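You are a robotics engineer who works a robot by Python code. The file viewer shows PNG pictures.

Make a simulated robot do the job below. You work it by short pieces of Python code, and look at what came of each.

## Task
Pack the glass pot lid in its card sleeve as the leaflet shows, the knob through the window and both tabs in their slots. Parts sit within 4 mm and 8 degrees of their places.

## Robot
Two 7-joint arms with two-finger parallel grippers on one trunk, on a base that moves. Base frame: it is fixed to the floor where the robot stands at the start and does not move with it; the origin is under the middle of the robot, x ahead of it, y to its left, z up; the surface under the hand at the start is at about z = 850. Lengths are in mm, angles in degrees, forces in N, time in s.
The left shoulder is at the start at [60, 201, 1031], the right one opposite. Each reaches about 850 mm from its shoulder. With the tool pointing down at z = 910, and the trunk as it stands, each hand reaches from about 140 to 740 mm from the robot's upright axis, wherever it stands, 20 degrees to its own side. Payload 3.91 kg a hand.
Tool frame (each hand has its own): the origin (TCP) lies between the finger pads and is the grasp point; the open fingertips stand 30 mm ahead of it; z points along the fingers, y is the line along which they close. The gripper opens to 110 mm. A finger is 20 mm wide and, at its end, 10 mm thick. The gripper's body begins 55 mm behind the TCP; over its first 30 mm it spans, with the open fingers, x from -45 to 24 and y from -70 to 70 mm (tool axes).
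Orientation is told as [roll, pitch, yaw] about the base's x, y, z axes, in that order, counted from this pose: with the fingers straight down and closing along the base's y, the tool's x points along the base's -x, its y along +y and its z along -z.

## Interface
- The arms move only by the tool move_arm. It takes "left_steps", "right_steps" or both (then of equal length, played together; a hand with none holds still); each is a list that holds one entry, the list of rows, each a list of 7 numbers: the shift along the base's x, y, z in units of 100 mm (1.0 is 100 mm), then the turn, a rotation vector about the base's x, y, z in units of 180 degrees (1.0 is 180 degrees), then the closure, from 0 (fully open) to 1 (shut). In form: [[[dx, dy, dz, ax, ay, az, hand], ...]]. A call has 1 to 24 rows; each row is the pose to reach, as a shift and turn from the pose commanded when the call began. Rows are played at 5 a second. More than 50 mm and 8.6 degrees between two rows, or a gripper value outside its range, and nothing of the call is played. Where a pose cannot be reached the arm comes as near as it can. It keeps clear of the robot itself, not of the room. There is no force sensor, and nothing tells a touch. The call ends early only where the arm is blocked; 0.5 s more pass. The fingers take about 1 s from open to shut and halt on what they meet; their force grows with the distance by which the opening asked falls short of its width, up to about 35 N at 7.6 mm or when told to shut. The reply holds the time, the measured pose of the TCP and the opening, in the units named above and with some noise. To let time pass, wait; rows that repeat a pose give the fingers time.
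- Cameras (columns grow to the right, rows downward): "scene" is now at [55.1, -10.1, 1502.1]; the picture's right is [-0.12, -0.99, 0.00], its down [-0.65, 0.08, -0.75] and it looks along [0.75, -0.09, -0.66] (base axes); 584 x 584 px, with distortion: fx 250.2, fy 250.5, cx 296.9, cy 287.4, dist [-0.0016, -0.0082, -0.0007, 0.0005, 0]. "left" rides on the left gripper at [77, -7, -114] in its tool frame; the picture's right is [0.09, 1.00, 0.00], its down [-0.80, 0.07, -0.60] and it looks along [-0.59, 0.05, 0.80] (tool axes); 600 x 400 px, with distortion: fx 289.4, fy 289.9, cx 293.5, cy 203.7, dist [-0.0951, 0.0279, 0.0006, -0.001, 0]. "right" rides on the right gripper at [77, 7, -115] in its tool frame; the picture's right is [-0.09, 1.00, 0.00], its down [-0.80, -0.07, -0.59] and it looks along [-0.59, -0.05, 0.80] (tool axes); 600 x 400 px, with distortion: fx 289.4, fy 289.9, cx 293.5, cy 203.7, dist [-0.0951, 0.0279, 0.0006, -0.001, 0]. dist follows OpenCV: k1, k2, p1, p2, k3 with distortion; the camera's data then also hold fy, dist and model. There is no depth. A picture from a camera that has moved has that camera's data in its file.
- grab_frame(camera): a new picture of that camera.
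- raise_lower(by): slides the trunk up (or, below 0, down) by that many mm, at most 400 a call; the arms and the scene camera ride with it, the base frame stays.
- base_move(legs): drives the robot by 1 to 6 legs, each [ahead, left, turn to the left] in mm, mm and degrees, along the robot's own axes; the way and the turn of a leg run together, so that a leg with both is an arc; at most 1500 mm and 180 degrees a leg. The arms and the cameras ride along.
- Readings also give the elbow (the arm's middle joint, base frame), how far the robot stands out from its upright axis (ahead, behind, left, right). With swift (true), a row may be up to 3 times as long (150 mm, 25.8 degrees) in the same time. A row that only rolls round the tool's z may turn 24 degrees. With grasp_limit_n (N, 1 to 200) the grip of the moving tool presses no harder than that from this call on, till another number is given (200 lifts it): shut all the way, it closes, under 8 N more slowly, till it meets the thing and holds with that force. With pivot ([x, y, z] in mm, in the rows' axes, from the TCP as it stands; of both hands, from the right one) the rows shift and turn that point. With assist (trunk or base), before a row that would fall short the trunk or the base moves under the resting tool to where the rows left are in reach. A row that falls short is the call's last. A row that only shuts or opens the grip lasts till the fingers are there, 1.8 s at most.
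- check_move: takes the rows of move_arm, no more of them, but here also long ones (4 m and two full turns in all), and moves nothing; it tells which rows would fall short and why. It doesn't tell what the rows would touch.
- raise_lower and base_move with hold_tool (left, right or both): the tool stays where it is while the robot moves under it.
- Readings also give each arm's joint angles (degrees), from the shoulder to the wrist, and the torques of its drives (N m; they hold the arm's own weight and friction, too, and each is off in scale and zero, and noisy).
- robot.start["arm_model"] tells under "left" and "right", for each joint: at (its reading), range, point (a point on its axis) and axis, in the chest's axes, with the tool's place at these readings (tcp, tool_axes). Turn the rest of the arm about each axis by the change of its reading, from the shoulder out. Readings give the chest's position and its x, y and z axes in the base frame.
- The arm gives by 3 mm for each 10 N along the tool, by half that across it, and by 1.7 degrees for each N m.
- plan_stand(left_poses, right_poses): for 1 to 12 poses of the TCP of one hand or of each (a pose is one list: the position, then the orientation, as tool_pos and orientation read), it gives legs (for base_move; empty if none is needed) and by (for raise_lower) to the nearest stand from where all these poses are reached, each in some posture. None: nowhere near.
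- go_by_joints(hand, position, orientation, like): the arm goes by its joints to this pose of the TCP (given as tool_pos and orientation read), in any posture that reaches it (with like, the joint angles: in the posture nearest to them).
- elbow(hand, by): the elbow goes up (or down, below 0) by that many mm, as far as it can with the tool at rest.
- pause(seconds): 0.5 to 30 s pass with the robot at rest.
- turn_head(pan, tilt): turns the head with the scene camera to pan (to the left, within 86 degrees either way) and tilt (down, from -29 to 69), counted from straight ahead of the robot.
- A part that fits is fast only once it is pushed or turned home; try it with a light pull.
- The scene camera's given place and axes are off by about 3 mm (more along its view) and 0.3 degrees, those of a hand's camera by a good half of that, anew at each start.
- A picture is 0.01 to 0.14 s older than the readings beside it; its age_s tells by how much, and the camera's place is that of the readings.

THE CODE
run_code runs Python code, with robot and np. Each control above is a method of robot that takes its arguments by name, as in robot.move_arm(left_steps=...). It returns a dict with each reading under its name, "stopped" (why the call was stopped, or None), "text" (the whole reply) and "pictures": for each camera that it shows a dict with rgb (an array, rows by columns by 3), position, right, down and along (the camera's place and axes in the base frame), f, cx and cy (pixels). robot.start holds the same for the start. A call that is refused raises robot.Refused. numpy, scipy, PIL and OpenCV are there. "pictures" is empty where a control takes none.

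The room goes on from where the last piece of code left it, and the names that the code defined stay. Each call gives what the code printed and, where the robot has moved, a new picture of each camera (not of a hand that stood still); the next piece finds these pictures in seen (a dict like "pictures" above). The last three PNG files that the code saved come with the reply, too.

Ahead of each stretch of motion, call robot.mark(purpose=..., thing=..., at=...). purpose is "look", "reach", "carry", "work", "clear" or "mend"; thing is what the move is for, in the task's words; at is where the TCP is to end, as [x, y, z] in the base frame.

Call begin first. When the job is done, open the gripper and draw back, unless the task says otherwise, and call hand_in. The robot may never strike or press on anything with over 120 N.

Request:
begin()

```text
The code runs in /workdir/runs/start0.
clock: 0.0
left_tool_pos: [293.9, 360.9, 1060.9]
left_orientation: [-0.1, 0.2, 0.1]
left_gripper_width: 110.1
left_joint angles: [4.5, -11.2, -10.2, 111.3, -22.1, 75.6, -9.8]
left_joint torques: [-1.22, -3.73, 3.11, -7.58, 0.04, 0.0, 0.01]
left_elbow: [-4.9, 308.3, 1344.1]
right_tool_pos: [392.9, -207.6, 1091.9]
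right_orientation: [-0.1, 0.0, 0.0]
right_gripper_width: 109.9
right_joint angles: [-3.3, 7.3, 12.3, 98.0, -21.1, 81.1, 20.1]
right_joint torques: [-2.72, -6.9, 3.14, -6.0, -0.02, 0.0, -0.11]
right_elbow: [105.1, -314.3, 1348.0]
trunk travel left (down, up): [-475.0, 115.0]
robot x, y, heading: [-3.9, 1.1, -0.0]
stands out: [442.0, 287.0, 432.0, 385.0]
chest position: [1.5, 0.7, 1030.7]
chest axes: [[1.0, 0.0, -0.0009], [0.0, 1.0, -0.0002], [0.0009, 0.0002, 1.0]]
head pan, tilt: [-7.1, 41.0]
at 0 s; pictures: scene, right, left
```

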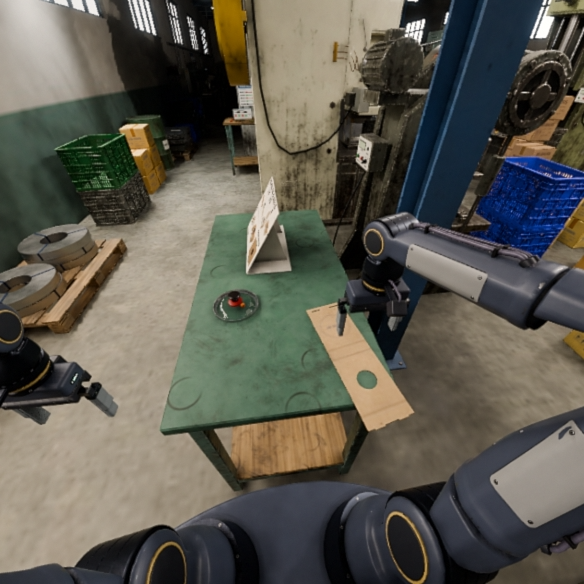

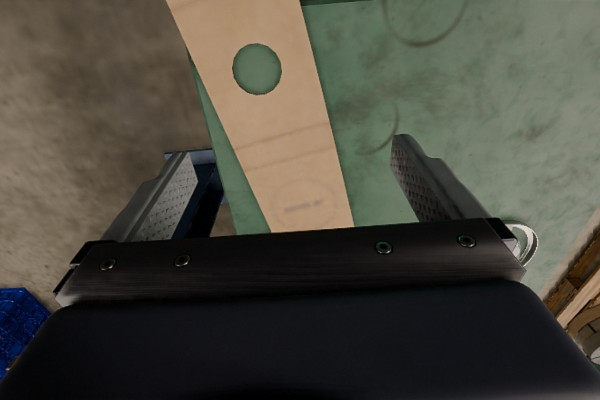

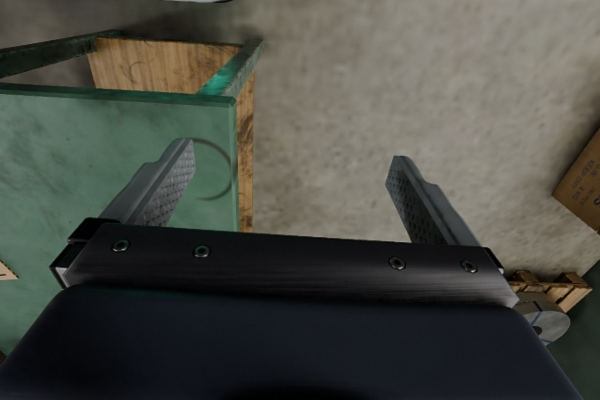

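```python
from PIL import Image
import cv2
print(robot.start.keys())
for k,v in robot.start.items():
    if k not in('pictures',): print(k, v if len(str(v))<3000 else str(v)[:3000])
P=robot.start['pictures']
for c in P:
    print(c,{k:v for k,v in P[c].items() if k!='rgb'})
im=P['scene']['rgb']
def crop(im,x0,y0,x1,y1,s,name):
    c=cv2.resize(im[y0:y1,x0:x1],None,fx=s,fy=s,interpolation=cv2.INTER_CUBIC)
    Image.fromarray(c).save(name)
crop(im,190,160,330,340,6,'a.png')
crop(im,290,280,430,440,6,'b.png')
```

```text
dict_keys(['stopped', 'text', 'clock', 'left_tool_pos', 'left_orientation', 'left_gripper_width', 'left_joint angles', 'left_joint torques', 'left_elbow', 'right_tool_pos', 'right_orientation', 'right_gripper_width', 'right_joint angles', 'right_joint torques', 'right_elbow', 'trunk travel left (down, up)', 'robot x, y, heading', 'stands out', 'chest position', 'chest axes', 'head pan, tilt', 'pictures', 'arm_model'])
stopped None
text clock: 0.0
left_tool_pos: [293.9, 360.9, 1060.9]
left_orientation: [-0.1, 0.2, 0.1]
left_gripper_width: 110.1
left_joint angles: [4.5, -11.2, -10.2, 111.3, -22.1, 75.6, -9.8]
left_joint torques: [-1.22, -3.73, 3.11, -7.58, 0.04, 0.0, 0.01]
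left_elbow: [-4.9, 308.3, 1344.1]
right_tool_pos: [392.9, -207.6, 1091.9]
right_orientation: [-0.1, 0.0, 0.0]
right_gripper_width: 109.9
right_joint angles: [-3.3, 7.3, 12.3, 98.0, -21.1, 81.1, 20.1]
right_joint torques: [-2.72, -6.9, 3.14, -6.0, -0.02, 0.0, -0.11]
right_elbow: [105.1, -314.3, 1348.0]
trunk travel left (down, up): [-475.0, 115.0]
robot x, y, heading: [-3.9, 1.1, -0.0]
stands out: [442.0, 287.0, 432.0, 385.0]
chest position: [1.5, 0.7, 1030.7]
chest axes: [[1.0, 0.0, -0.0009], [0.0, 1.0, -0.0002], [0.0009, 0.0002, 1.0]]
head pan, tilt: [-7.1, 41.0]
clock 0.0
left_tool_pos [293.9, 360.9, 1060.9]
left_orientation [-0.1, 0.2, 0.1]
left_gripper_width 110.1
left_joint angles [4.5, -11.2, -10.2, 111.3, -22.1, 75.6, -9.8]
left_joint torques [-1.22, -3.73, 3.11, -7.58, 0.04, 0.0, 0.01]
left_elbow [-4.9, 308.3, 1344.1]
right_tool_pos [392.9, -207.6, 1091.9]
right_orientation [-0.1, 0.0, 0.0]
right_gripper_width 109.9
right_joint angles [-3.3, 7.3, 12.3, 98.0, -21.1, 81.1, 20.1]
right_joint torques [-2.72, -6.9, 3.14, -6.0, -0.02, 0.0, -0.11]
right_elbow [105.1, -314.3, 1348.0]
trunk travel left (down, up) [-475.0, 115.0]
robot x, y, heading [-3.9, 1.1, -0.0]
stands out [442.0, 287.0, 432.0, 385.0]
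chest position [1.5, 0.7, 1030.7]
chest axes [[1.0, 0.0, -0.0009], [0.0, 1.0, -0.0002], [0.0009, 0.0002, 1.0]]
head pan, tilt [-7.1, 41.0]
arm_model {'left': {'at': [4.53, -11.23, -10.19, 111.28, -22.08, 75.57, -9.84], 'range': [[-129.0, 129.0], [-84.0, 118.0], [-147.0, 147.0], [2.0, 152.0], [-164.0, 164.0], [-115.0, 115.0], [-172.0, 172.0]], 'point': [[59.2, 146.0, -150.9], [59.0, 201.2, 0.3], [39.3, 233.8, 94.3], [-6.9, 309.9, 313.5], [88.4, 326.4, 288.7], [290.9, 361.6, 236.0], [291.0, 361.6, 166.0]], 'axis': [[-0.0009, 0.3427, 0.9395], [-0.0786, 0.9365, -0.3417], [0.195, -0.3217, -0.9266], [-0.2504, 0.8971, -0.3641], [-0.9544, -0.1656, 0.2483], [-0.1709, 0.9853, 0.0], [-0.0009, -0.0002, 1.0]], 'slides': [False, False, False, False, False, False, False], 'tcp': [291.1, 361.6, 31.0], 'tool_axes': [[-1.0, 0.0, -0.0009], [0.0, 1.0, 0.0002], [0.0009, 0.0002, -1.0]]}, 'right': {'at': [-3.29, 7.32, 12.31, 98.01, -21.12, 81.08, 20.09], 'range': [[-129.0, 129.0], [-84.0, 118.0], [-147.0, 147.0], [2.0, 152.0], [-164.0, 164.0], [-115.0, 115.0], [-172.0, 172.0]], 'point': [[59.2, -146.4, -150.9], [59.0, -201.6, 0.2], [71.8, -235.5, 95.0], [101.7, -314.3, 316.0], [194.4, -280.5, 300.7], [391.3, -208.7, 268.0], [391.4, -208.7, 198.0]], 'axis': [[0.0009, 0.3431, -0.9393], [-0.0578, 0.9377, 0.3425], [0.1263, -0.3334, 0.9343], [-0.2677, 0.8954, 0.3558], [0.9283, 0.3386, -0.1538], [-0.3427, 0.9395, -0.0002], [0.0013, 0.0002, -1.0]], 'slides': [False, False, False, False, False, False, False], 'tcp': [391.6, -208.7, 63.0], 'tool_axes': [[-1.0, 0.0008, -0.0013], [0.0008, 1.0, 0.0002], [0.0013, 0.0002, -1.0]]}}
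scene {'position': array([  55.1,  -10.1, 1502.1]), 'right': array([-1.240e-01, -9.923e-01,  3.000e-04]), 'down': array([-0.6519,  0.0812, -0.754 ]), 'along': array([ 0.7481, -0.0937, -0.6569]), 'f': 250.2, 'cx': 296.9, 'cy': 287.4, 'fy': 250.5, 'dist': array([-0.0016, -0.0082, -0.0007,  0.0005,  0.    ]), 'model': 'radial', 'age_s': 0.036}
right {'position': array([ 315.2, -201.7, 1208.7]), 'right': array([ 0.0876,  0.9962, -0.001 ]), 'down': array([ 0.8017, -0.07  ,  0.5936]), 'along': array([ 0.5913, -0.0528, -0.8048]), 'f': 289.4, 'cx': 293.5, 'cy': 203.7, 'fy': 289.9, 'dist': array([-0.0951,  0.0279,  0.0006, -0.001 ,  0.    ]), 'model': 'radial', 'age_s': 0.022}
left {'position': array([ 216.3,  355.6, 1173.7]), 'right': array([-0.0893,  0.996 , -0.0015]), 'down': array([0.8015, 0.0728, 0.5936]), 'along': array([ 0.5913,  0.0519, -0.8048]), 'f': 289.4, 'cx': 293.5, 'cy': 203.7, 'fy': 289.9, 'dist': array([-0.0951,  0.0279,  0.0006, -0.001 ,  0.    ]), 'model': 'radial', 'age_s': 0.049}
at 0 s; pictures: a.png, b.png
```

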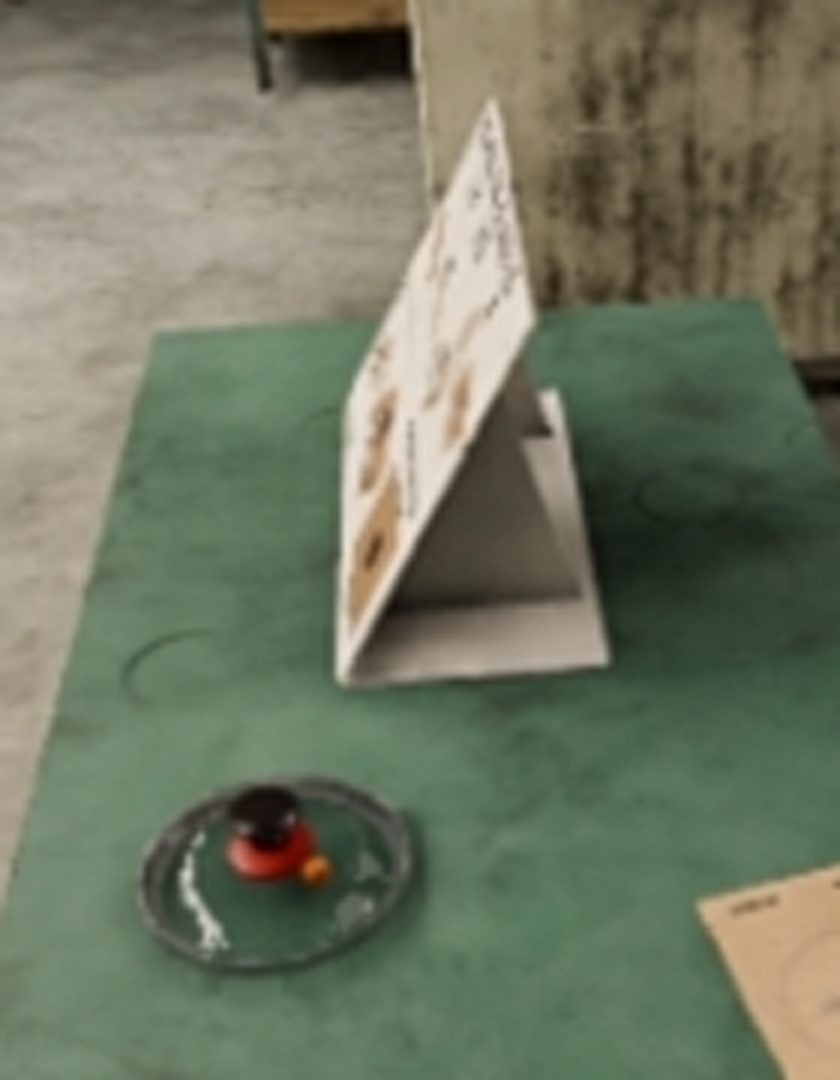

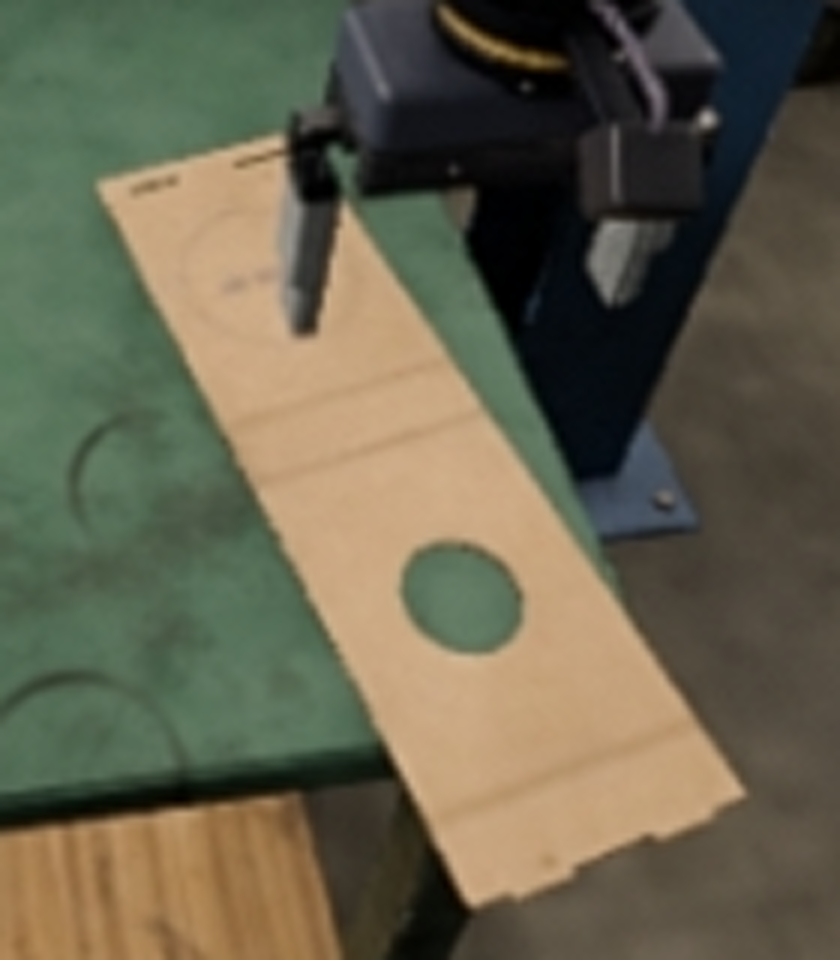

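```python
from scipy.spatial.transform import Rotation as Rot
def K_(p): return np.array([[p['f'],0,p['cx']],[0,p.get('fy',p['f']),p['cy']],[0,0,1.]])
def ray(p,u,v):
    n=cv2.undistortPoints(np.array([[[u,v]]],float),K_(p),np.array(p['dist'],float))[0,0]
    d=p['right']*n[0]+p['down']*n[1]+p['along']
    return d/np.linalg.norm(d)
def onz(p,u,v,z):
    d=ray(p,u,v); return p['position']+d*(z-p['position'][2])/d[2]
def proj(p,X):
    X=np.atleast_2d(np.array(X,float))-p['position']
    C=np.stack([X@p['right'],X@p['down'],X@p['along']],1)
    uv,_=cv2.projectPoints(C,np.zeros(3),np.zeros(3),K_(p),np.array(p['dist'],float))
    return uv[:,0]
def tri(obs):
    A=np.zeros((3,3));b=np.zeros(3)
    for p,u,v in obs:
        d=ray(p,u,v);M=np.eye(3)-np.outer(d,d);A+=M;b+=M@p['position']
    X=np.linalg.solve(A,b)
    return X,[np.round(proj(p,X)[0]-[u,v],1) for p,u,v in obs]
def ortho(p,x0,x1,y0,y1,z,s,name=None):
    # picture up = +x, picture left=+y
    xs=np.arange(x1,x0,-1/s);ys=np.arange(y1,y0,-1/s)
    X,Y=np.meshgrid(xs,ys,indexing='ij')
    uv=proj(p,np.stack([X.ravel(),Y.ravel(),np.full(X.size,z)],1)).reshape(X.shape+(2,)).astype(np.float32)
    o=cv2.remap(p['rgb'],uv[...,0],uv[...,1],cv2.INTER_CUBIC)
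    if name: Image.fromarray(o).save(name)
    return o
np.set_printoptions(precision=1,suppress=True)
S=P['scene']
for n,(u,v) in dict(tabNL=(160.5,429),tabFL=(216,215.5),tabFR=(317,210),leafBL=(247,274),leafBR=(291.5,270.5),lid=(236,305.5),card1=(306,310.5),card2=(368.5,431.5),card3=(414,412.5),hole=(367,379.5)).items():
    print(n,onz(S,u,v,850))
print(tri([(S,367,379.5),(P['right'],257,69)]))
print(tri([(S,160.5,429),(P['left'],235,98)]))
ortho(S,200,1300,-450,350,850,1,'a.png')
crop(P['right']['rgb'],150,0,400,250,4,'b.png')
```

```text
tabNL [322.5 288.2 850. ]
tabFL [1498.7  292.   850. ]
tabFR [1499.9 -315.3  850. ]
leafBL [909.2  95.6 850. ]
leafBR [910.2 -93.8 850. ]
lid [725.2 130.9 850. ]
card1 [ 668.6 -119.9  850. ]
card2 [ 256. -208.  850.]
card3 [ 284.  -336.9  850. ]
hole [ 385.4 -248.8  850. ]
(array([ 380.8, -247.9,  856.8]), [array([0.7, 0.3]), array([1.6, 0.9])])
(array([324.2, 295.3, 834.7]), [array([-0.5,  2. ]), array([-0.7,  3.7])])
at 0 s; pictures: a.png, b.png
```

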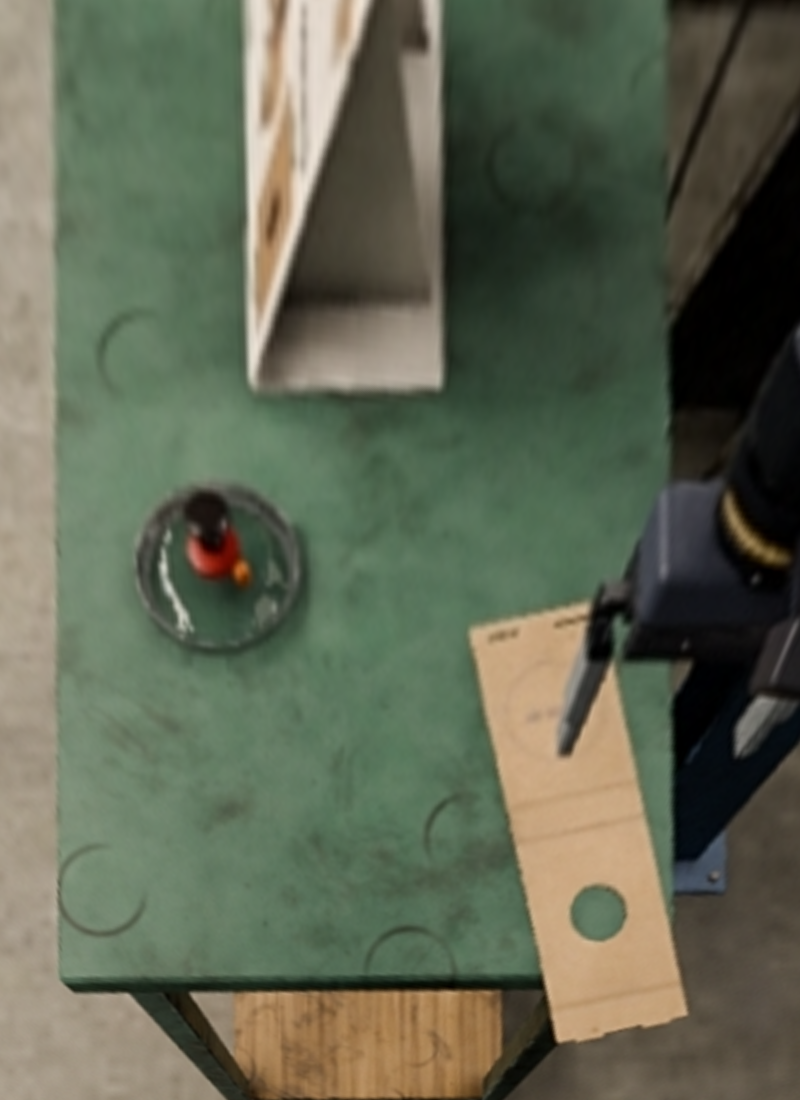

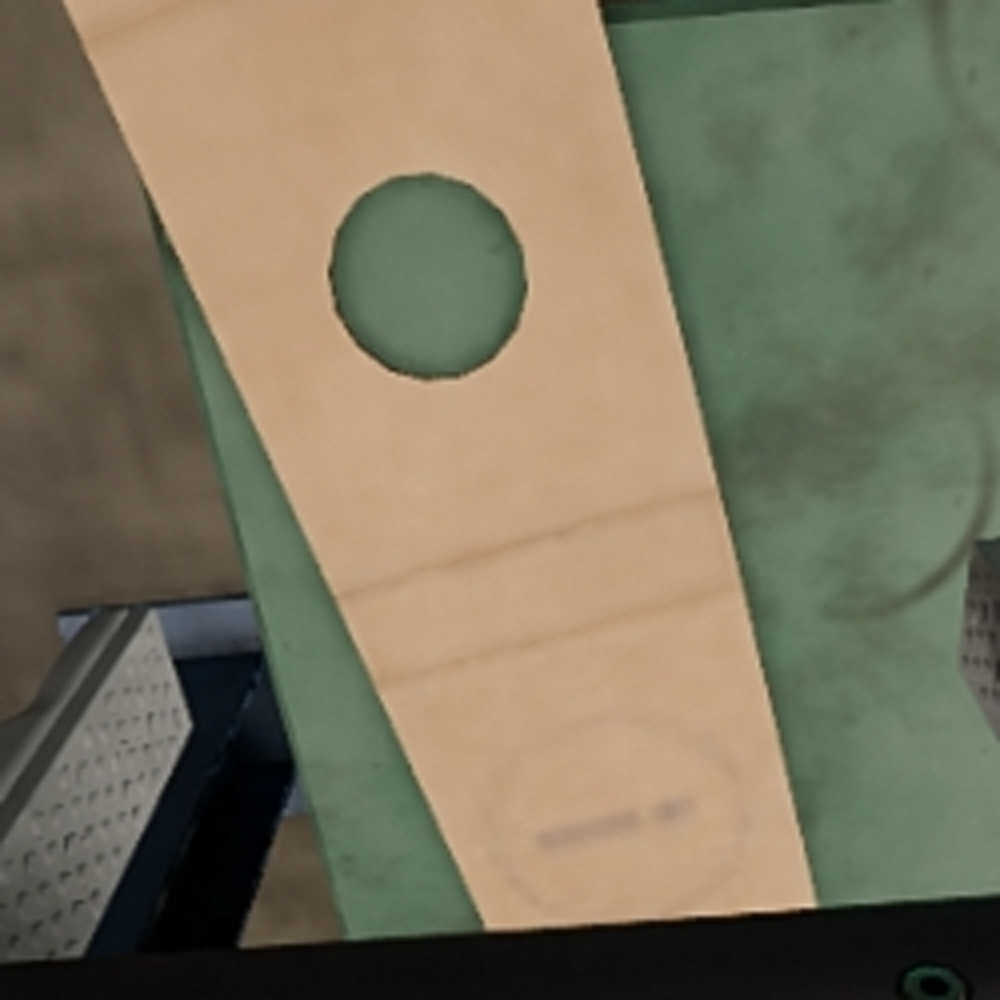

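```python
def onplane(p,u,v,n,P0):
    d=ray(p,u,v);n=np.array(n,float); return p['position']+d*((np.array(P0)-p['position'])@n)/(d@n)
print(onz(S,247.5,227,850), onplane(S,279,213.5,[1,0,0],[910,0,0]))
t=onplane(S,279,213.5,[1,0,0],[910,0,0])
print(onz(S,272,176,t[2]))
def rect(p,O,ex,ey,w,h,s,name=None):
    a=np.arange(0,w,1/s);b=np.arange(0,h,1/s)
    A,B=np.meshgrid(a,b)
    X=np.array(O,float)+A[...,None]*np.array(ex)+B[...,None]*np.array(ey)
    uv=proj(p,X.reshape(-1,3)).reshape(A.shape+(2,)).astype(np.float32)
    o=cv2.remap(p['rgb'],uv[...,0],uv[...,1],cv2.INTER_CUBIC)
    if name: Image.fromarray(o).save(name)
    return o
b0=np.array([909,95.6,850]);ey=(b0-t);ey[0]=0;L=np.linalg.norm(ey);ey/=L;print(L,ey)
rect(S,t+[480,0,0]-20*ey,[-1,0,0],ey,500,L+40,2,'a.png');
```

```text
[1331.   103.4  850. ] [ 910.   -52.1 1110.7]
[1333.   -47.7 1110.7]
299.64559012474734 [ 0.   0.5 -0.9]
at 0 s; pictures: a.png
```

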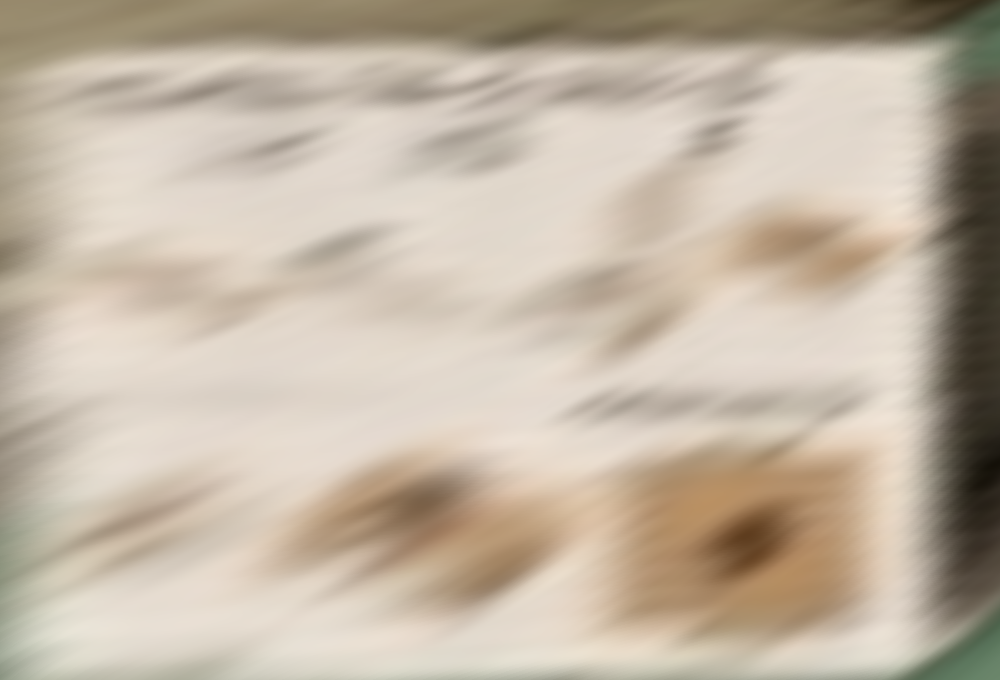

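```python
from scipy.spatial.transform import Slerp
from scipy.optimize import least_squares
R0=np.diag([-1.,1,-1])
def o2R(o): return Rot.from_euler('xyz',o,degrees=True).as_matrix()@R0
def R2o(R): return Rot.from_matrix(R@R0.T).as_euler('xyz',degrees=True)
def unit(v): v=np.array(v,float); return v/np.linalg.norm(v)
def Rzx(z,x):
    z=unit(z);x=np.array(x,float);x=unit(x-z*(x@z));return np.stack([x,np.cross(z,x),z],1)
def Rzy(z,y):
    z=unit(z);y=np.array(y,float);y=unit(y-z*(y@z));return np.stack([np.cross(y,z),y,z],1)
def rv(axis,deg): return Rot.from_rotvec(unit(axis)*np.radians(deg)).as_matrix()
AM=robot.start['arm_model']
last=dict(robot.start)
def fk(h,q,chest=None,full=False):
    m=AM[h]; R=np.eye(3);t=np.zeros(3);pts=[]
    for i in range(7):
        p=np.array(m['point'][i]);pts.append(R@p+t)
        Ri=rv(m['axis'][i],q[i]-m['at'][i])
        t=t+R@(p-Ri@p);R=R@Ri
    c=np.array(last['chest position']) if chest is None else np.array(chest)
    CA=np.array(last['chest axes']).T
    pos=CA@(R@np.array(m['tcp'])+t)+c; RR=CA@R@np.array(m['tool_axes']).T
    if full: return pos,RR,[CA@p+c for p in pts]
    return pos,RR
def ik(h,pos,R,q0,chest=None,w=0.02,margin=3):
    rg=np.array(AM[h]['range']);q0=np.clip(np.array(q0,float),rg[:,0]+margin+.01,rg[:,1]-margin-.01)
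    def f(q):
        p,r=fk(h,q,chest)
        return np.r_[p-pos,np.degrees(Rot.from_matrix(r@R.T).as_rotvec())*3,w*(q-q0)]
    s=least_squares(f,q0,bounds=(rg[:,0]+margin,rg[:,1]-margin))
    return s.x,np.linalg.norm(s.fun[:3]),np.linalg.norm(s.fun[3:6])/3
cmd={h:[np.array(robot.start[h+'_tool_pos']),o2R(robot.start[h+'_orientation']),0.0] for h in('left','right')}
def meas(h,r=None):
    r=r or last; return np.array(r[h+'_tool_pos']),o2R(r[h+'_orientation'])
def mkrows(h,poses,base=None):
    p0,Rr,_=base or cmd[h]
    return [[*map(float,(p-p0)/100),*map(float,Rot.from_matrix(R@Rr.T).as_rotvec()/np.pi),float(g)] for p,R,g in poses]
def ang(Ra,Rb): return np.degrees(np.linalg.norm(Rot.from_matrix(Ra@Rb.T).as_rotvec()))
def seg(a,b,n=None,dp=35,da=7,ease=False):
    if n is None: n=max(1,int(np.ceil(max(np.linalg.norm(b[0]-a[0])/dp,ang(a[1],b[1])/da))))
    r=Rot.from_matrix(b[1]@a[1].T).as_rotvec();out=[]
    for i in range(1,n+1):
        s=i/n
        if ease: s=0.5*s+0.5*(3*s*s-2*s**3)
        out.append([a[0]+(b[0]-a[0])*s,Rot.from_rotvec(r*s).as_matrix()@a[1],a[2]+(b[2]-a[2])*s])
    return out
def show(r):
    for k in ['clock','stopped','left_tool_pos','left_orientation','left_gripper_width','left_joint angles','left_joint torques','right_tool_pos','right_orientation','right_gripper_width','right_joint angles','right_joint torques','chest position']:
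        if k in r: print(k,r[k],end='; ')
    print()
log=[]
def play(left=None,right=None,verbose=True,**kw):
    global last
    n=len(left or right); nc=int(np.ceil(n/24)); sz=int(np.ceil(n/nc))
    for i in range(0,n,sz):
        a={}
        for h,ps in(('left',left),('right',right)):
            if ps: a[h+'_steps']=[mkrows(h,ps[i:i+sz])]
        r=robot.move_arm(**a,**kw); last=r; log.append(r)
        for h,ps in(('left',left),('right',right)):
            if ps: cmd[h]=list(ps[i:i+sz][-1])
        if r['stopped']:
            print('STOPPED',r['text']);break
    if verbose: show(r)
    for h,ps in(('left',left),('right',right)):
        if ps:
            p,R=meas(h); print(h,'err',p-cmd[h][0],round(ang(R,cmd[h][1]),2))
    return r
def check(left=None,right=None):
    a={}
    for h,ps in(('left',left),('right',right)):
        if ps: a[h+'_steps']=[mkrows(h,ps)]
    return robot.check_move(**a)['text']
CAM={'left':(np.array([77,-7,-114.]),unit([0.09,1,0]),unit([-.8,.07,-.6]),unit([-.59,.05,.8])),'right':(np.array([77,7,-115.]),unit([-0.09,1,0]),unit([-.8,-.07,-.59]),unit([-.59,-.05,.8]))}
for h in CAM:
    p,R=meas(h,robot.start);q=P[h]
    CAM[h]=(R.T@(q['position']-p),R.T@q['right'],R.T@q['down'],R.T@q['along'])
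def vcam(h,p,R):
    c=CAM[h];d=dict(P[h]);d.update(position=p+R@c[0],right=R@c[1],down=R@c[2],along=R@c[3]);return d
leaf=np.array([[910,96,850],[1331,103,850],[1333,-48,1111],[910,-52,1111.]])
print('pillar',onz(S,390,370,0),onz(S,406,366,0),onz(S,385,350,0))
for pos,z in [((790,270,1090),(0.72,-0.69,-0.03)),((780,300,1100),(0.7,-0.7,-0.05)),((770,300,1080),(0.7,-0.7,-0.02))]:
    R=Rzx(z,[0,0,1]);pos=np.array(pos,float)
    print(ik('left',pos,R,last['left_joint angles']), ang(R,cmd['left'][1]));c=vcam('left',pos,R);print(c['position'],proj(c,leaf).tolist())
    R=Rzx(z,[0,0,-1])
    print(ik('left',pos,R,last['left_joint angles']), ang(R,cmd['left'][1]))
```

```text
pillar [ 862.1 -733.7    0. ] [ 877.  -852.5   -0. ] [1016.9 -761.5    0. ]
(array([23.8, 62.7, 25.2, 34. , 51.3, 51.9, 82.2]), np.float64(0.02837202205647651), np.float64(0.009620647732242837)) 148.7704998050579
[ 714.2  350.1 1171.4] [[306.6638431858361, 240.8220394684131], [177.1857674871975, 140.52019057421364], [226.69547418558923, 12.754205210877416], [404.8451432509743, 53.31484888528277]]
(array([ 29.3,  66.5,  49.3,  34. ,  25.1,  47.7, -90.7]), np.float64(0.011423190585878448), np.float64(0.00957446977301614)) 96.66933432894592
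(array([25.4, 62.6, 25.1, 29.4, 47.5, 57.6, 86.9]), np.float64(0.03515259426814974), np.float64(0.012686540792509476)) 147.6060725890254
[ 707.1  380.5 1183.6] [[311.45435830482853, 228.5301563452041], [182.2170572576058, 135.18951493049656], [229.30455861176895, 10.398897211148721], [402.5170800503197, 51.92770333671746]]
(array([ 29.5,  65.2,  44.9,  29.3,  27. ,  54.7, -88.4]), np.float64(0.015425700222087595), np.float64(0.009145167049134142)) 96.10774293950436
(array([27.9, 61.3, 24.9, 36.8, 53.5, 56. , 79.3]), np.float64(0.025596865017529134), np.float64(0.009110620844684194)) 148.084783941958
[ 695.4  382.2 1160.3] [[308.15111747329195, 222.66714518998077], [179.08233004731184, 133.5621016627305], [226.7736040846492, 9.574257556873675], [398.117052509611, 43.23032283151781]]
(array([ 34. ,  65.5,  49.4,  36.7,  27.7,  51.2, -93.6]), np.float64(0.009838269798159676), np.float64(0.009245480924823272)) 97.59658533182429
at 0 s; pictures: none, as the robot has not moved
```

```python
from scipy.optimize import minimize
mask=np.zeros((400,600),np.uint8)
cv2.fillPoly(mask,[np.array([[5,5],[595,5],[595,230],[480,230],[440,160],[390,145],[380,232],[190,218],[200,130],[160,135],[90,205],[5,205]])],1)
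sd=cv2.distanceTransform(mask,cv2.DIST_L2,3)-cv2.distanceTransform(1-mask,cv2.DIST_L2,3)
from scipy.ndimage import map_coordinates
g=np.array([(1-b)*((1-a)*leaf[0]+a*leaf[1])+b*((1-a)*leaf[3]+a*leaf[2]) for b in np.linspace(.03,.97,5) for a in np.linspace(.03,.97,5)])
q0=np.array(last['left_joint angles'])
def cost(q,wr,ret=False):
    p,R=fk('left',q);c=vcam('left',p,R)
    if ((g-c['position'])@c['along']).min()<50: return 1e4
    uv=proj(c,g);d=map_coordinates(sd,[uv[:,1],uv[:,0]],order=1,mode='nearest')-np.maximum(0,np.abs(uv[:,0]-300)-300)-np.maximum(0,np.abs(uv[:,1]-200)-200)
    U=uv.reshape(5,5,2);lx=np.linalg.norm(np.diff(U,axis=1),axis=2).mean()*4;ly=np.linalg.norm(np.diff(U,axis=0),axis=2).mean()*4
    A=cv2.contourArea(uv[[0,4,24,20]].astype(np.float32))
    if ret: return p,R2o(R),ang(R,cmd['left'][1]),c['position'],lx,ly,A,d.min()
    return -np.sqrt(A)+np.sum(np.minimum(d,0)**2)*.1+wr*ang(R,cmd['left'][1])+max(0,990-p[2])+max(0,1000-c['position'][2])+max(0,230-p[1])
rg=np.array(AM['left']['range'],float);bd=[(a+12,b-12) for a,b in rg];bd[3]=(32,140)
for wr in (0.1,0.5):
  for qi in ([29.3,66.5,49.3,34.,25.1,47.7,-90.7],[20,60,0,34,0,40,0],[23.8,62.7,25.2,34.,51.3,51.9,82.2]):
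    s=minimize(cost,qi,args=(wr,),bounds=bd,method='Powell',options=dict(maxfev=3000))
    s=minimize(cost,s.x,args=(wr,),bounds=bd,method='L-BFGS-B',options=dict(eps=0.05))
    print(wr,s.x,round(s.fun),cost(s.x,wr,True))
```

```text
0.1 [-39.9  96.5  11.3 114.5 121.5  89.7 -50.5] 10000 10000.0
0.1 [10.5 43.5 11.1 60.5 69.  17.3 64.4] -138 (array([ 780.7,  230. , 1142.3]), array([-55.5,  72.2, 101.7]), np.float64(152.20042738498603), array([ 684.6,  252.1, 1237.4]), np.float64(149.63326783296765), np.float64(166.6802567059623), 24810.092197012047, np.float64(-4.561639308929443))
0.1 [ 50.1  12.  -11.5 116.9 117.4  97.2 -20.3] -92 (array([ 395.4,  480.4, 1160.2]), array([-124.6,   35.2,   61. ]), np.float64(151.46939792279377), array([ 264.2,  441.1, 1156.6]), np.float64(104.14614504636484), np.float64(117.10676102015873), 12061.16766091474, np.float64(-4.674324989318848))
0.5 [-39.9  96.5  11.3 114.5 121.5  89.7 -50.5] 10000 10000.0
0.5 [  9.6 -30.  135.  140.   35.9 103.  -67.1] 10000 10000.0
0.5 [ 24.6  64.   25.3 140.  124.6  54.4  37.8] 10000 10000.0
at 0 s; pictures: none, as the robot has not moved
```

```python
sh=np.array([60,201,1031.])
res=[]
for wy in (300,350,400,450):
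 for wz in (1100,1150,1200,1250):
  wx=60+np.sqrt(625**2-(wy-201)**2-(wz-1031)**2)
  for yaw in range(-90,31,10):
   for pit in range(-90,-19,10):
    for roll in range(-90,91,15):
      R=rv([0,0,1],yaw)@rv([0,1,0],pit)@rv([0,0,1],roll)@R0
      p=np.array([wx,wy,wz])+205*R[:,2]
      if p[2]<990: continue
      c=vcam('left',p,R)
      if ((g-c['position'])@c['along']).min()<100: continue
      uv=proj(c,g)
      if uv.min()<3 or uv[:,0].max()>597 or uv[:,1].max()>240: continue
      d=map_coordinates(sd,[uv[:,1],uv[:,0]],order=1,mode='nearest')
      if d.min()<0: continue
      U=uv.reshape(5,5,2);lx=np.linalg.norm(np.diff(U,axis=1),axis=2).mean()*4;ly=np.linalg.norm(np.diff(U,axis=0),axis=2).mean()*4
      res.append((np.sqrt(cv2.contourArea(uv[[0,4,24,20]].astype(np.float32))),ang(R,R0),lx,ly,yaw,pit,roll,*p,*c['position']))
res=np.array(res)
for lim in (60,70,80,100,130):
    r=res[res[:,1]<lim]
    if len(r): print(lim);print(r[np.argsort(-r[:,0])[:3]])
```

```text
60
[[ 138.9   55.5  123.6  156.2  -40.   -50.    15.   757.2  199.1 1118.2
   638.5  265.6 1133.9]
 [ 115.4   60.   106.7  124.2  -60.   -60.    60.   678.5  296.2 1147.5
   560.4  360.4 1174. ]]
70
[[ 147.2   66.3  135.9  158.3  -30.   -50.   -15.   772.9  221.5 1118.2
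   663.1  302.2 1131.8]
 [ 145.2   62.9  134.4  156.7  -40.   -60.    60.   762.1  235.9 1147.5
   629.1  255.8 1174. ]
 [ 143.    62.9  129.3  161.8  -40.   -60.    60.   772.9  185.9 1147.5
   640.   205.8 1174. ]]
80
[[ 160.1   72.4  138.9  188.9  -40.   -70.    60.   813.1  176.2 1079.9
   678.   197.9 1086.1]
 [ 159.3   72.4  142.8  181.6  -40.   -70.    60.   801.1  176.2 1129.9
   665.9  197.9 1136.1]
 [ 147.2   66.3  135.9  158.3  -30.   -50.   -15.   772.9  221.5 1118.2
   663.1  302.2 1131.8]]
100
[[ 170.2   82.1  146.6  204.7  -40.   -80.    60.   827.9  170.2 1064.4
   693.3  191.5 1050.1]
 [ 160.1   72.4  138.9  188.9  -40.   -70.    60.   813.1  176.2 1079.9
   678.   197.9 1086.1]
 [ 159.3   72.4  142.8  181.6  -40.   -70.    60.   801.1  176.2 1129.9
   665.9  197.9 1136.1]]
130
[[ 170.2   82.1  146.6  204.7  -40.   -80.    60.   827.9  170.2 1064.4
   693.3  191.5 1050.1]
 [ 160.1   72.4  138.9  188.9  -40.   -70.    60.   813.1  176.2 1079.9
   678.   197.9 1086.1]
 [ 159.3   72.4  142.8  181.6  -40.   -70.    60.   801.1  176.2 1129.9
   665.9  197.9 1136.1]]
at 0 s; pictures: none, as the robot has not moved
```

```python
Rl=rv([0,0,1],-31)@rv([0,1,0],-50)@rv([0,0,1],-12)@R0
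pl=np.array([765,240,1112.])
print(proj(vcam('left',pl,Rl),leaf))
ps=seg(cmd['left'],[pl,Rl,0.0],n=14,ease=True)
print(check(left=ps))
robot.mark(purpose='look',thing='leaflet',at=pl.tolist())
r=play(left=ps)
```

```text
[[247.4   8.7]
 [371.3 100.9]
 [328.7 213.2]
 [189.1 221.9]]
every row is in reach
clock 3.3; stopped None; left_tool_pos [765.2, 239.7, 1112.2]; left_orientation [14.1, -48.4, -49.7]; left_gripper_width 110.1; left_joint angles [7.0, 50.0, 9.5, 35.9, 4.7, 53.7, -56.0]; left_joint torques [-8.23, -21.12, 3.63, -8.36, 0.49, -0.67, -0.01]; right_tool_pos [392.8, -207.8, 1091.9]; right_orientation [-0.1, 0.1, 0.0]; right_gripper_width 109.9; right_joint angles [-3.3, 7.0, 12.3, 98.2, -21.1, 81.1, 20.1]; right_joint torques [-2.64, -7.3, 3.05, -5.92, 0.03, 0.08, -0.14]; chest position [2.7, 0.1, 1030.3]; 
left err [ 0.2 -0.3  0.2] 0.32
at 3 s; pictures: scene, left
```

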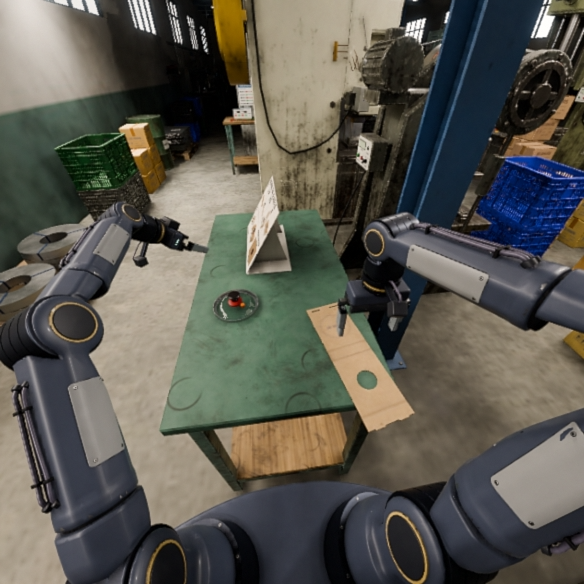

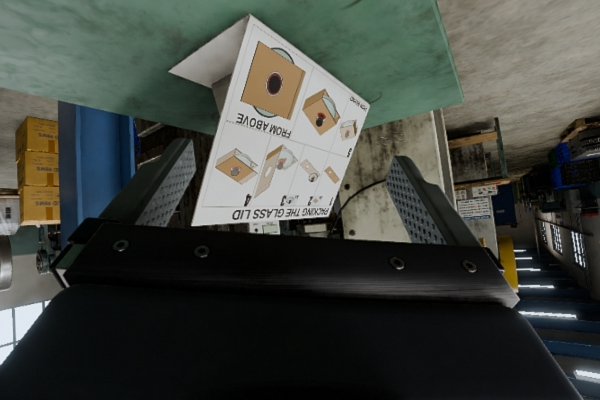

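```python
def grab(c,n=1):
    fs=[robot.grab_frame(camera=c)['pictures'][c] for i in range(n)]
    p=dict(fs[-1]);p['f32']=np.mean([f['rgb'].astype(np.float32) for f in fs],0);p['rgb']=np.clip(p['f32']+.5,0,255).astype(np.uint8)
    for k in('position','right','down','along'): p[k]=np.mean([f[k] for f in fs],0)
    p['frames']=[f['rgb'] for f in fs]
    return p
L1=grab('left',8)
print([np.abs(f.astype(float)-L1['f32']).mean() for f in L1['frames']])
src=np.array([[333.5,219],[191.5,226],[251,14],[370.5,104.5]],np.float32)
def und(p,uv): return cv2.undistortPoints(np.array(uv,float).reshape(-1,1,2),K_(p),np.array(p['dist'],float)).reshape(-1,2)
W,H=1680,1188
Hm=cv2.getPerspectiveTransform(np.array([[0,0],[W,0],[W,H],[0,H]],np.float32),und(L1,src).astype(np.float32))
A,B=np.meshgrid(np.arange(-20,W+20),np.arange(-20,H+20))
n=np.stack([A,B,np.ones_like(A)],-1).reshape(-1,3)@Hm.T;n/=n[:,2:]
uv=cv2.projectPoints(n,np.zeros(3),np.zeros(3),K_(L1),np.array(L1['dist'],float))[0].reshape(A.shape+(2,)).astype(np.float32)
o=cv2.remap(L1['f32'],uv[...,0],uv[...,1],cv2.INTER_LANCZOS4)
Image.fromarray(np.clip((o-20)*1.35,0,255).astype(np.uint8)).save('a.png')
crop(np.ascontiguousarray(L1['rgb'][::-1,::-1]),220,165,420,395,6,'b.png')
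```

```text
[np.float64(0.8722010416666667), np.float64(2.2375805555555557), np.float64(3.0956309027777777), np.float64(0.7267170138888889), np.float64(4.456930555555555), np.float64(0.7985340277777778), np.float64(1.853776388888889), np.float64(7.640071527777778)]
at 3 s; pictures: a.png, b.png
```

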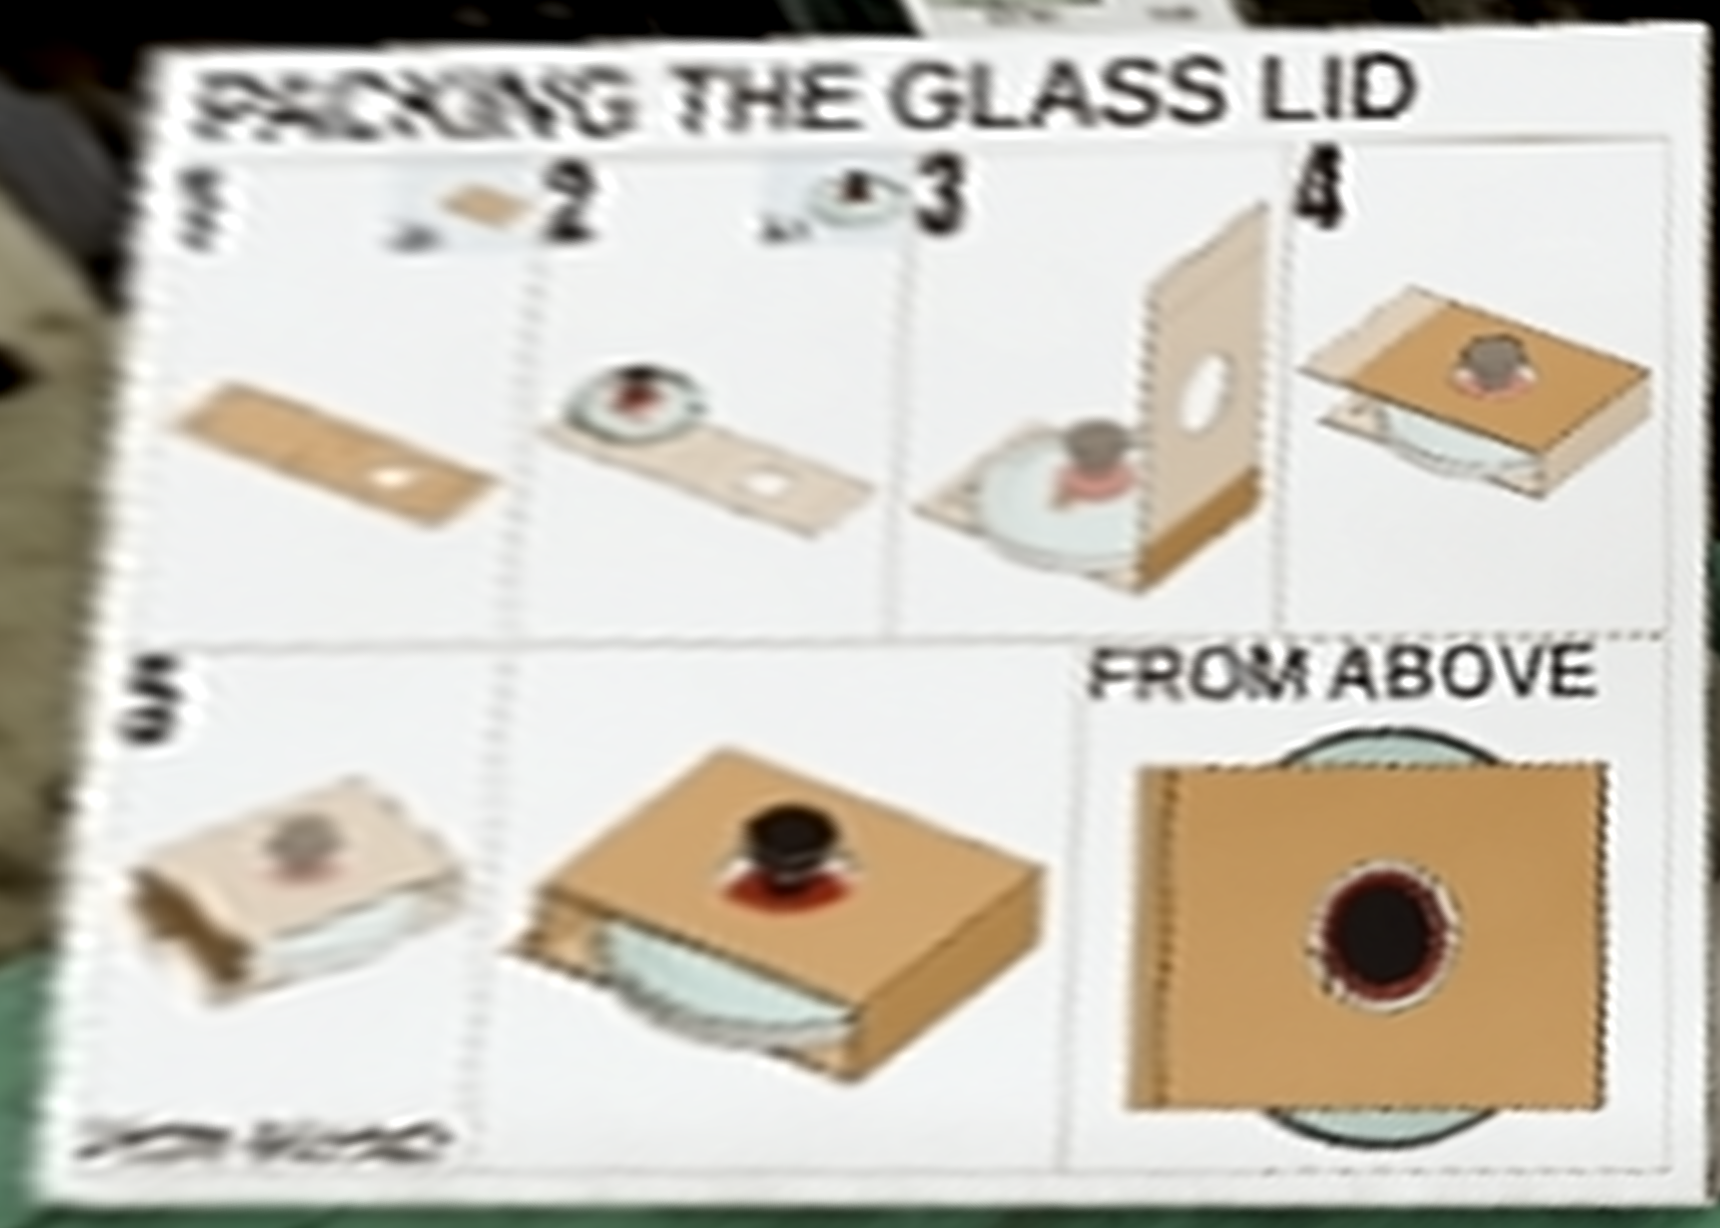

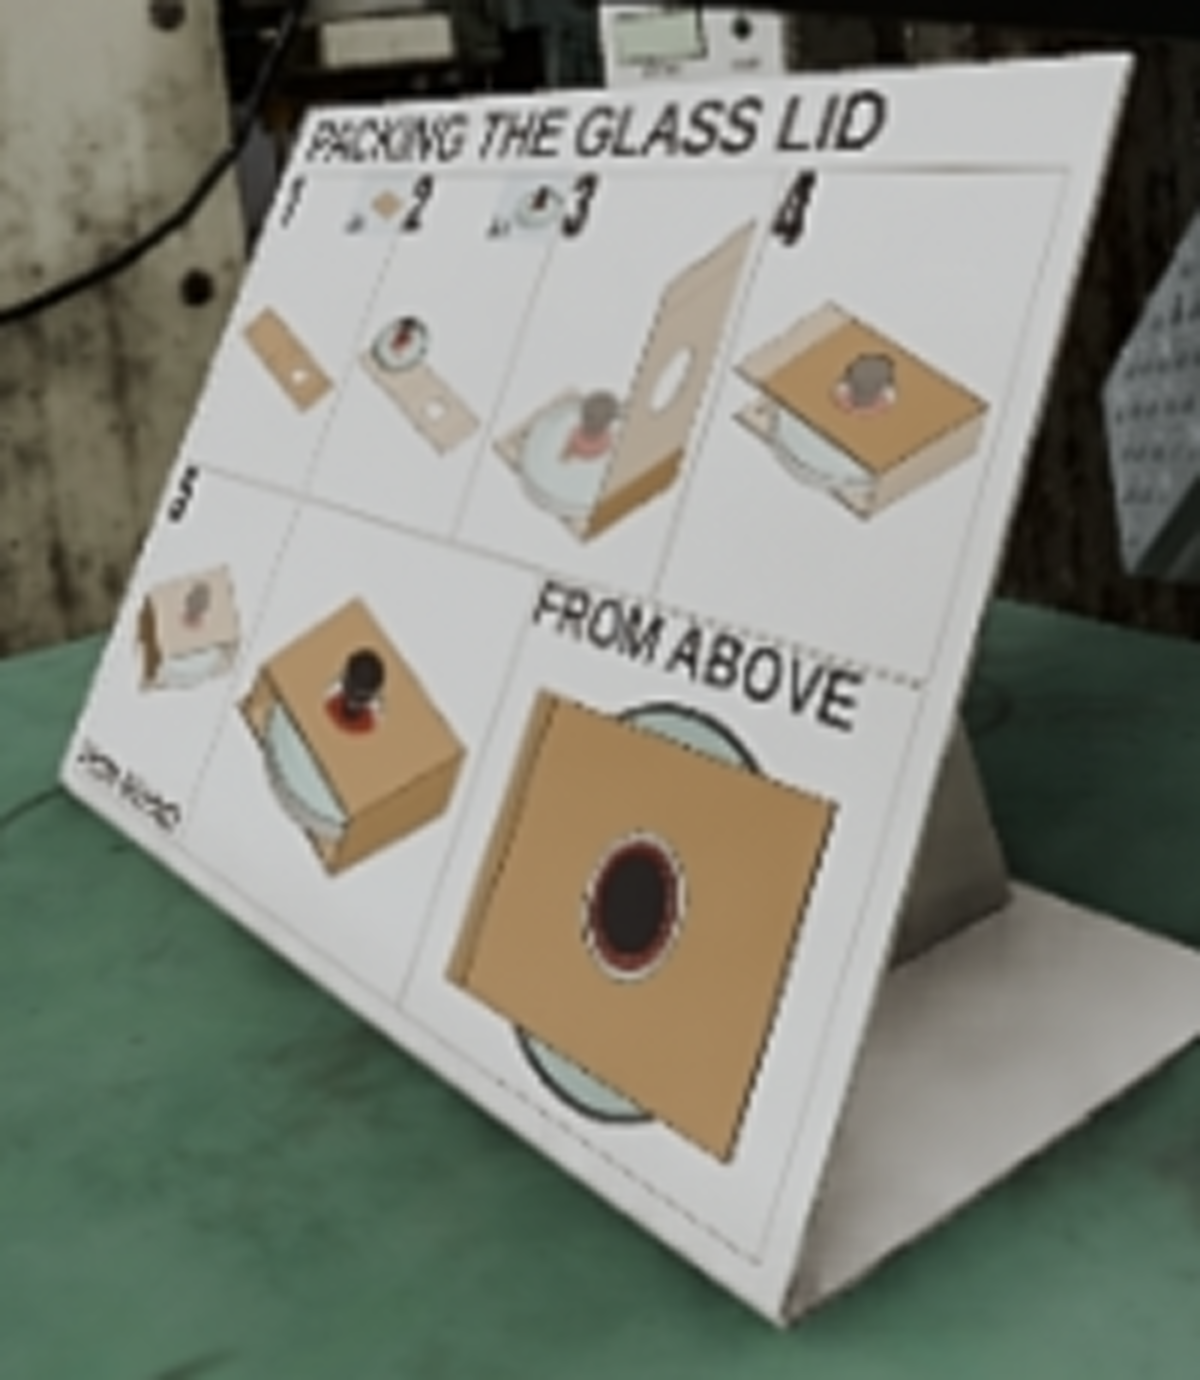

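```python
def f2(u,v): # from b.png (flipped, x6) to picture pixels
    return [599-(220+(u+.5)/6-.5),399-(165+(v+.5)/6-.5)]
src=np.array([f2(309,107),f2(1133,54),f2(785,1328),f2(58,778)],np.float32);print(src)
Hm=cv2.getPerspectiveTransform(np.array([[0,0],[420,0],[420,297],[0,297]],np.float32),und(L1,src).astype(np.float32))
def leafcrop(x0,y0,x1,y1,s,name,it=cv2.INTER_CUBIC):
    A,B=np.meshgrid(np.arange(x0,x1,1/s),np.arange(y0,y1,1/s))
    n=np.stack([A,B,np.ones_like(A)],-1).reshape(-1,3)@Hm.T;n/=n[:,2:]
    uv=cv2.projectPoints(n,np.zeros(3),np.zeros(3),K_(L1),np.array(L1['dist'],float))[0].reshape(A.shape+(2,)).astype(np.float32)
    o=cv2.remap(L1['f32'],uv[...,0],uv[...,1],it)
    Image.fromarray(np.clip((o-10)*1.25,0,255).astype(np.uint8)).save(name)
leafcrop(110,25,420,155,5,'a.png')
leafcrop(260,150,420,297,7,'b.png')
leafcrop(0,150,270,297,5,'c.png')
```

```text
[[327.9 216.6]
 [190.6 225.4]
 [248.6  13.1]
 [369.8 104.8]]
at 3 s; pictures: a.png, b.png, c.png
```

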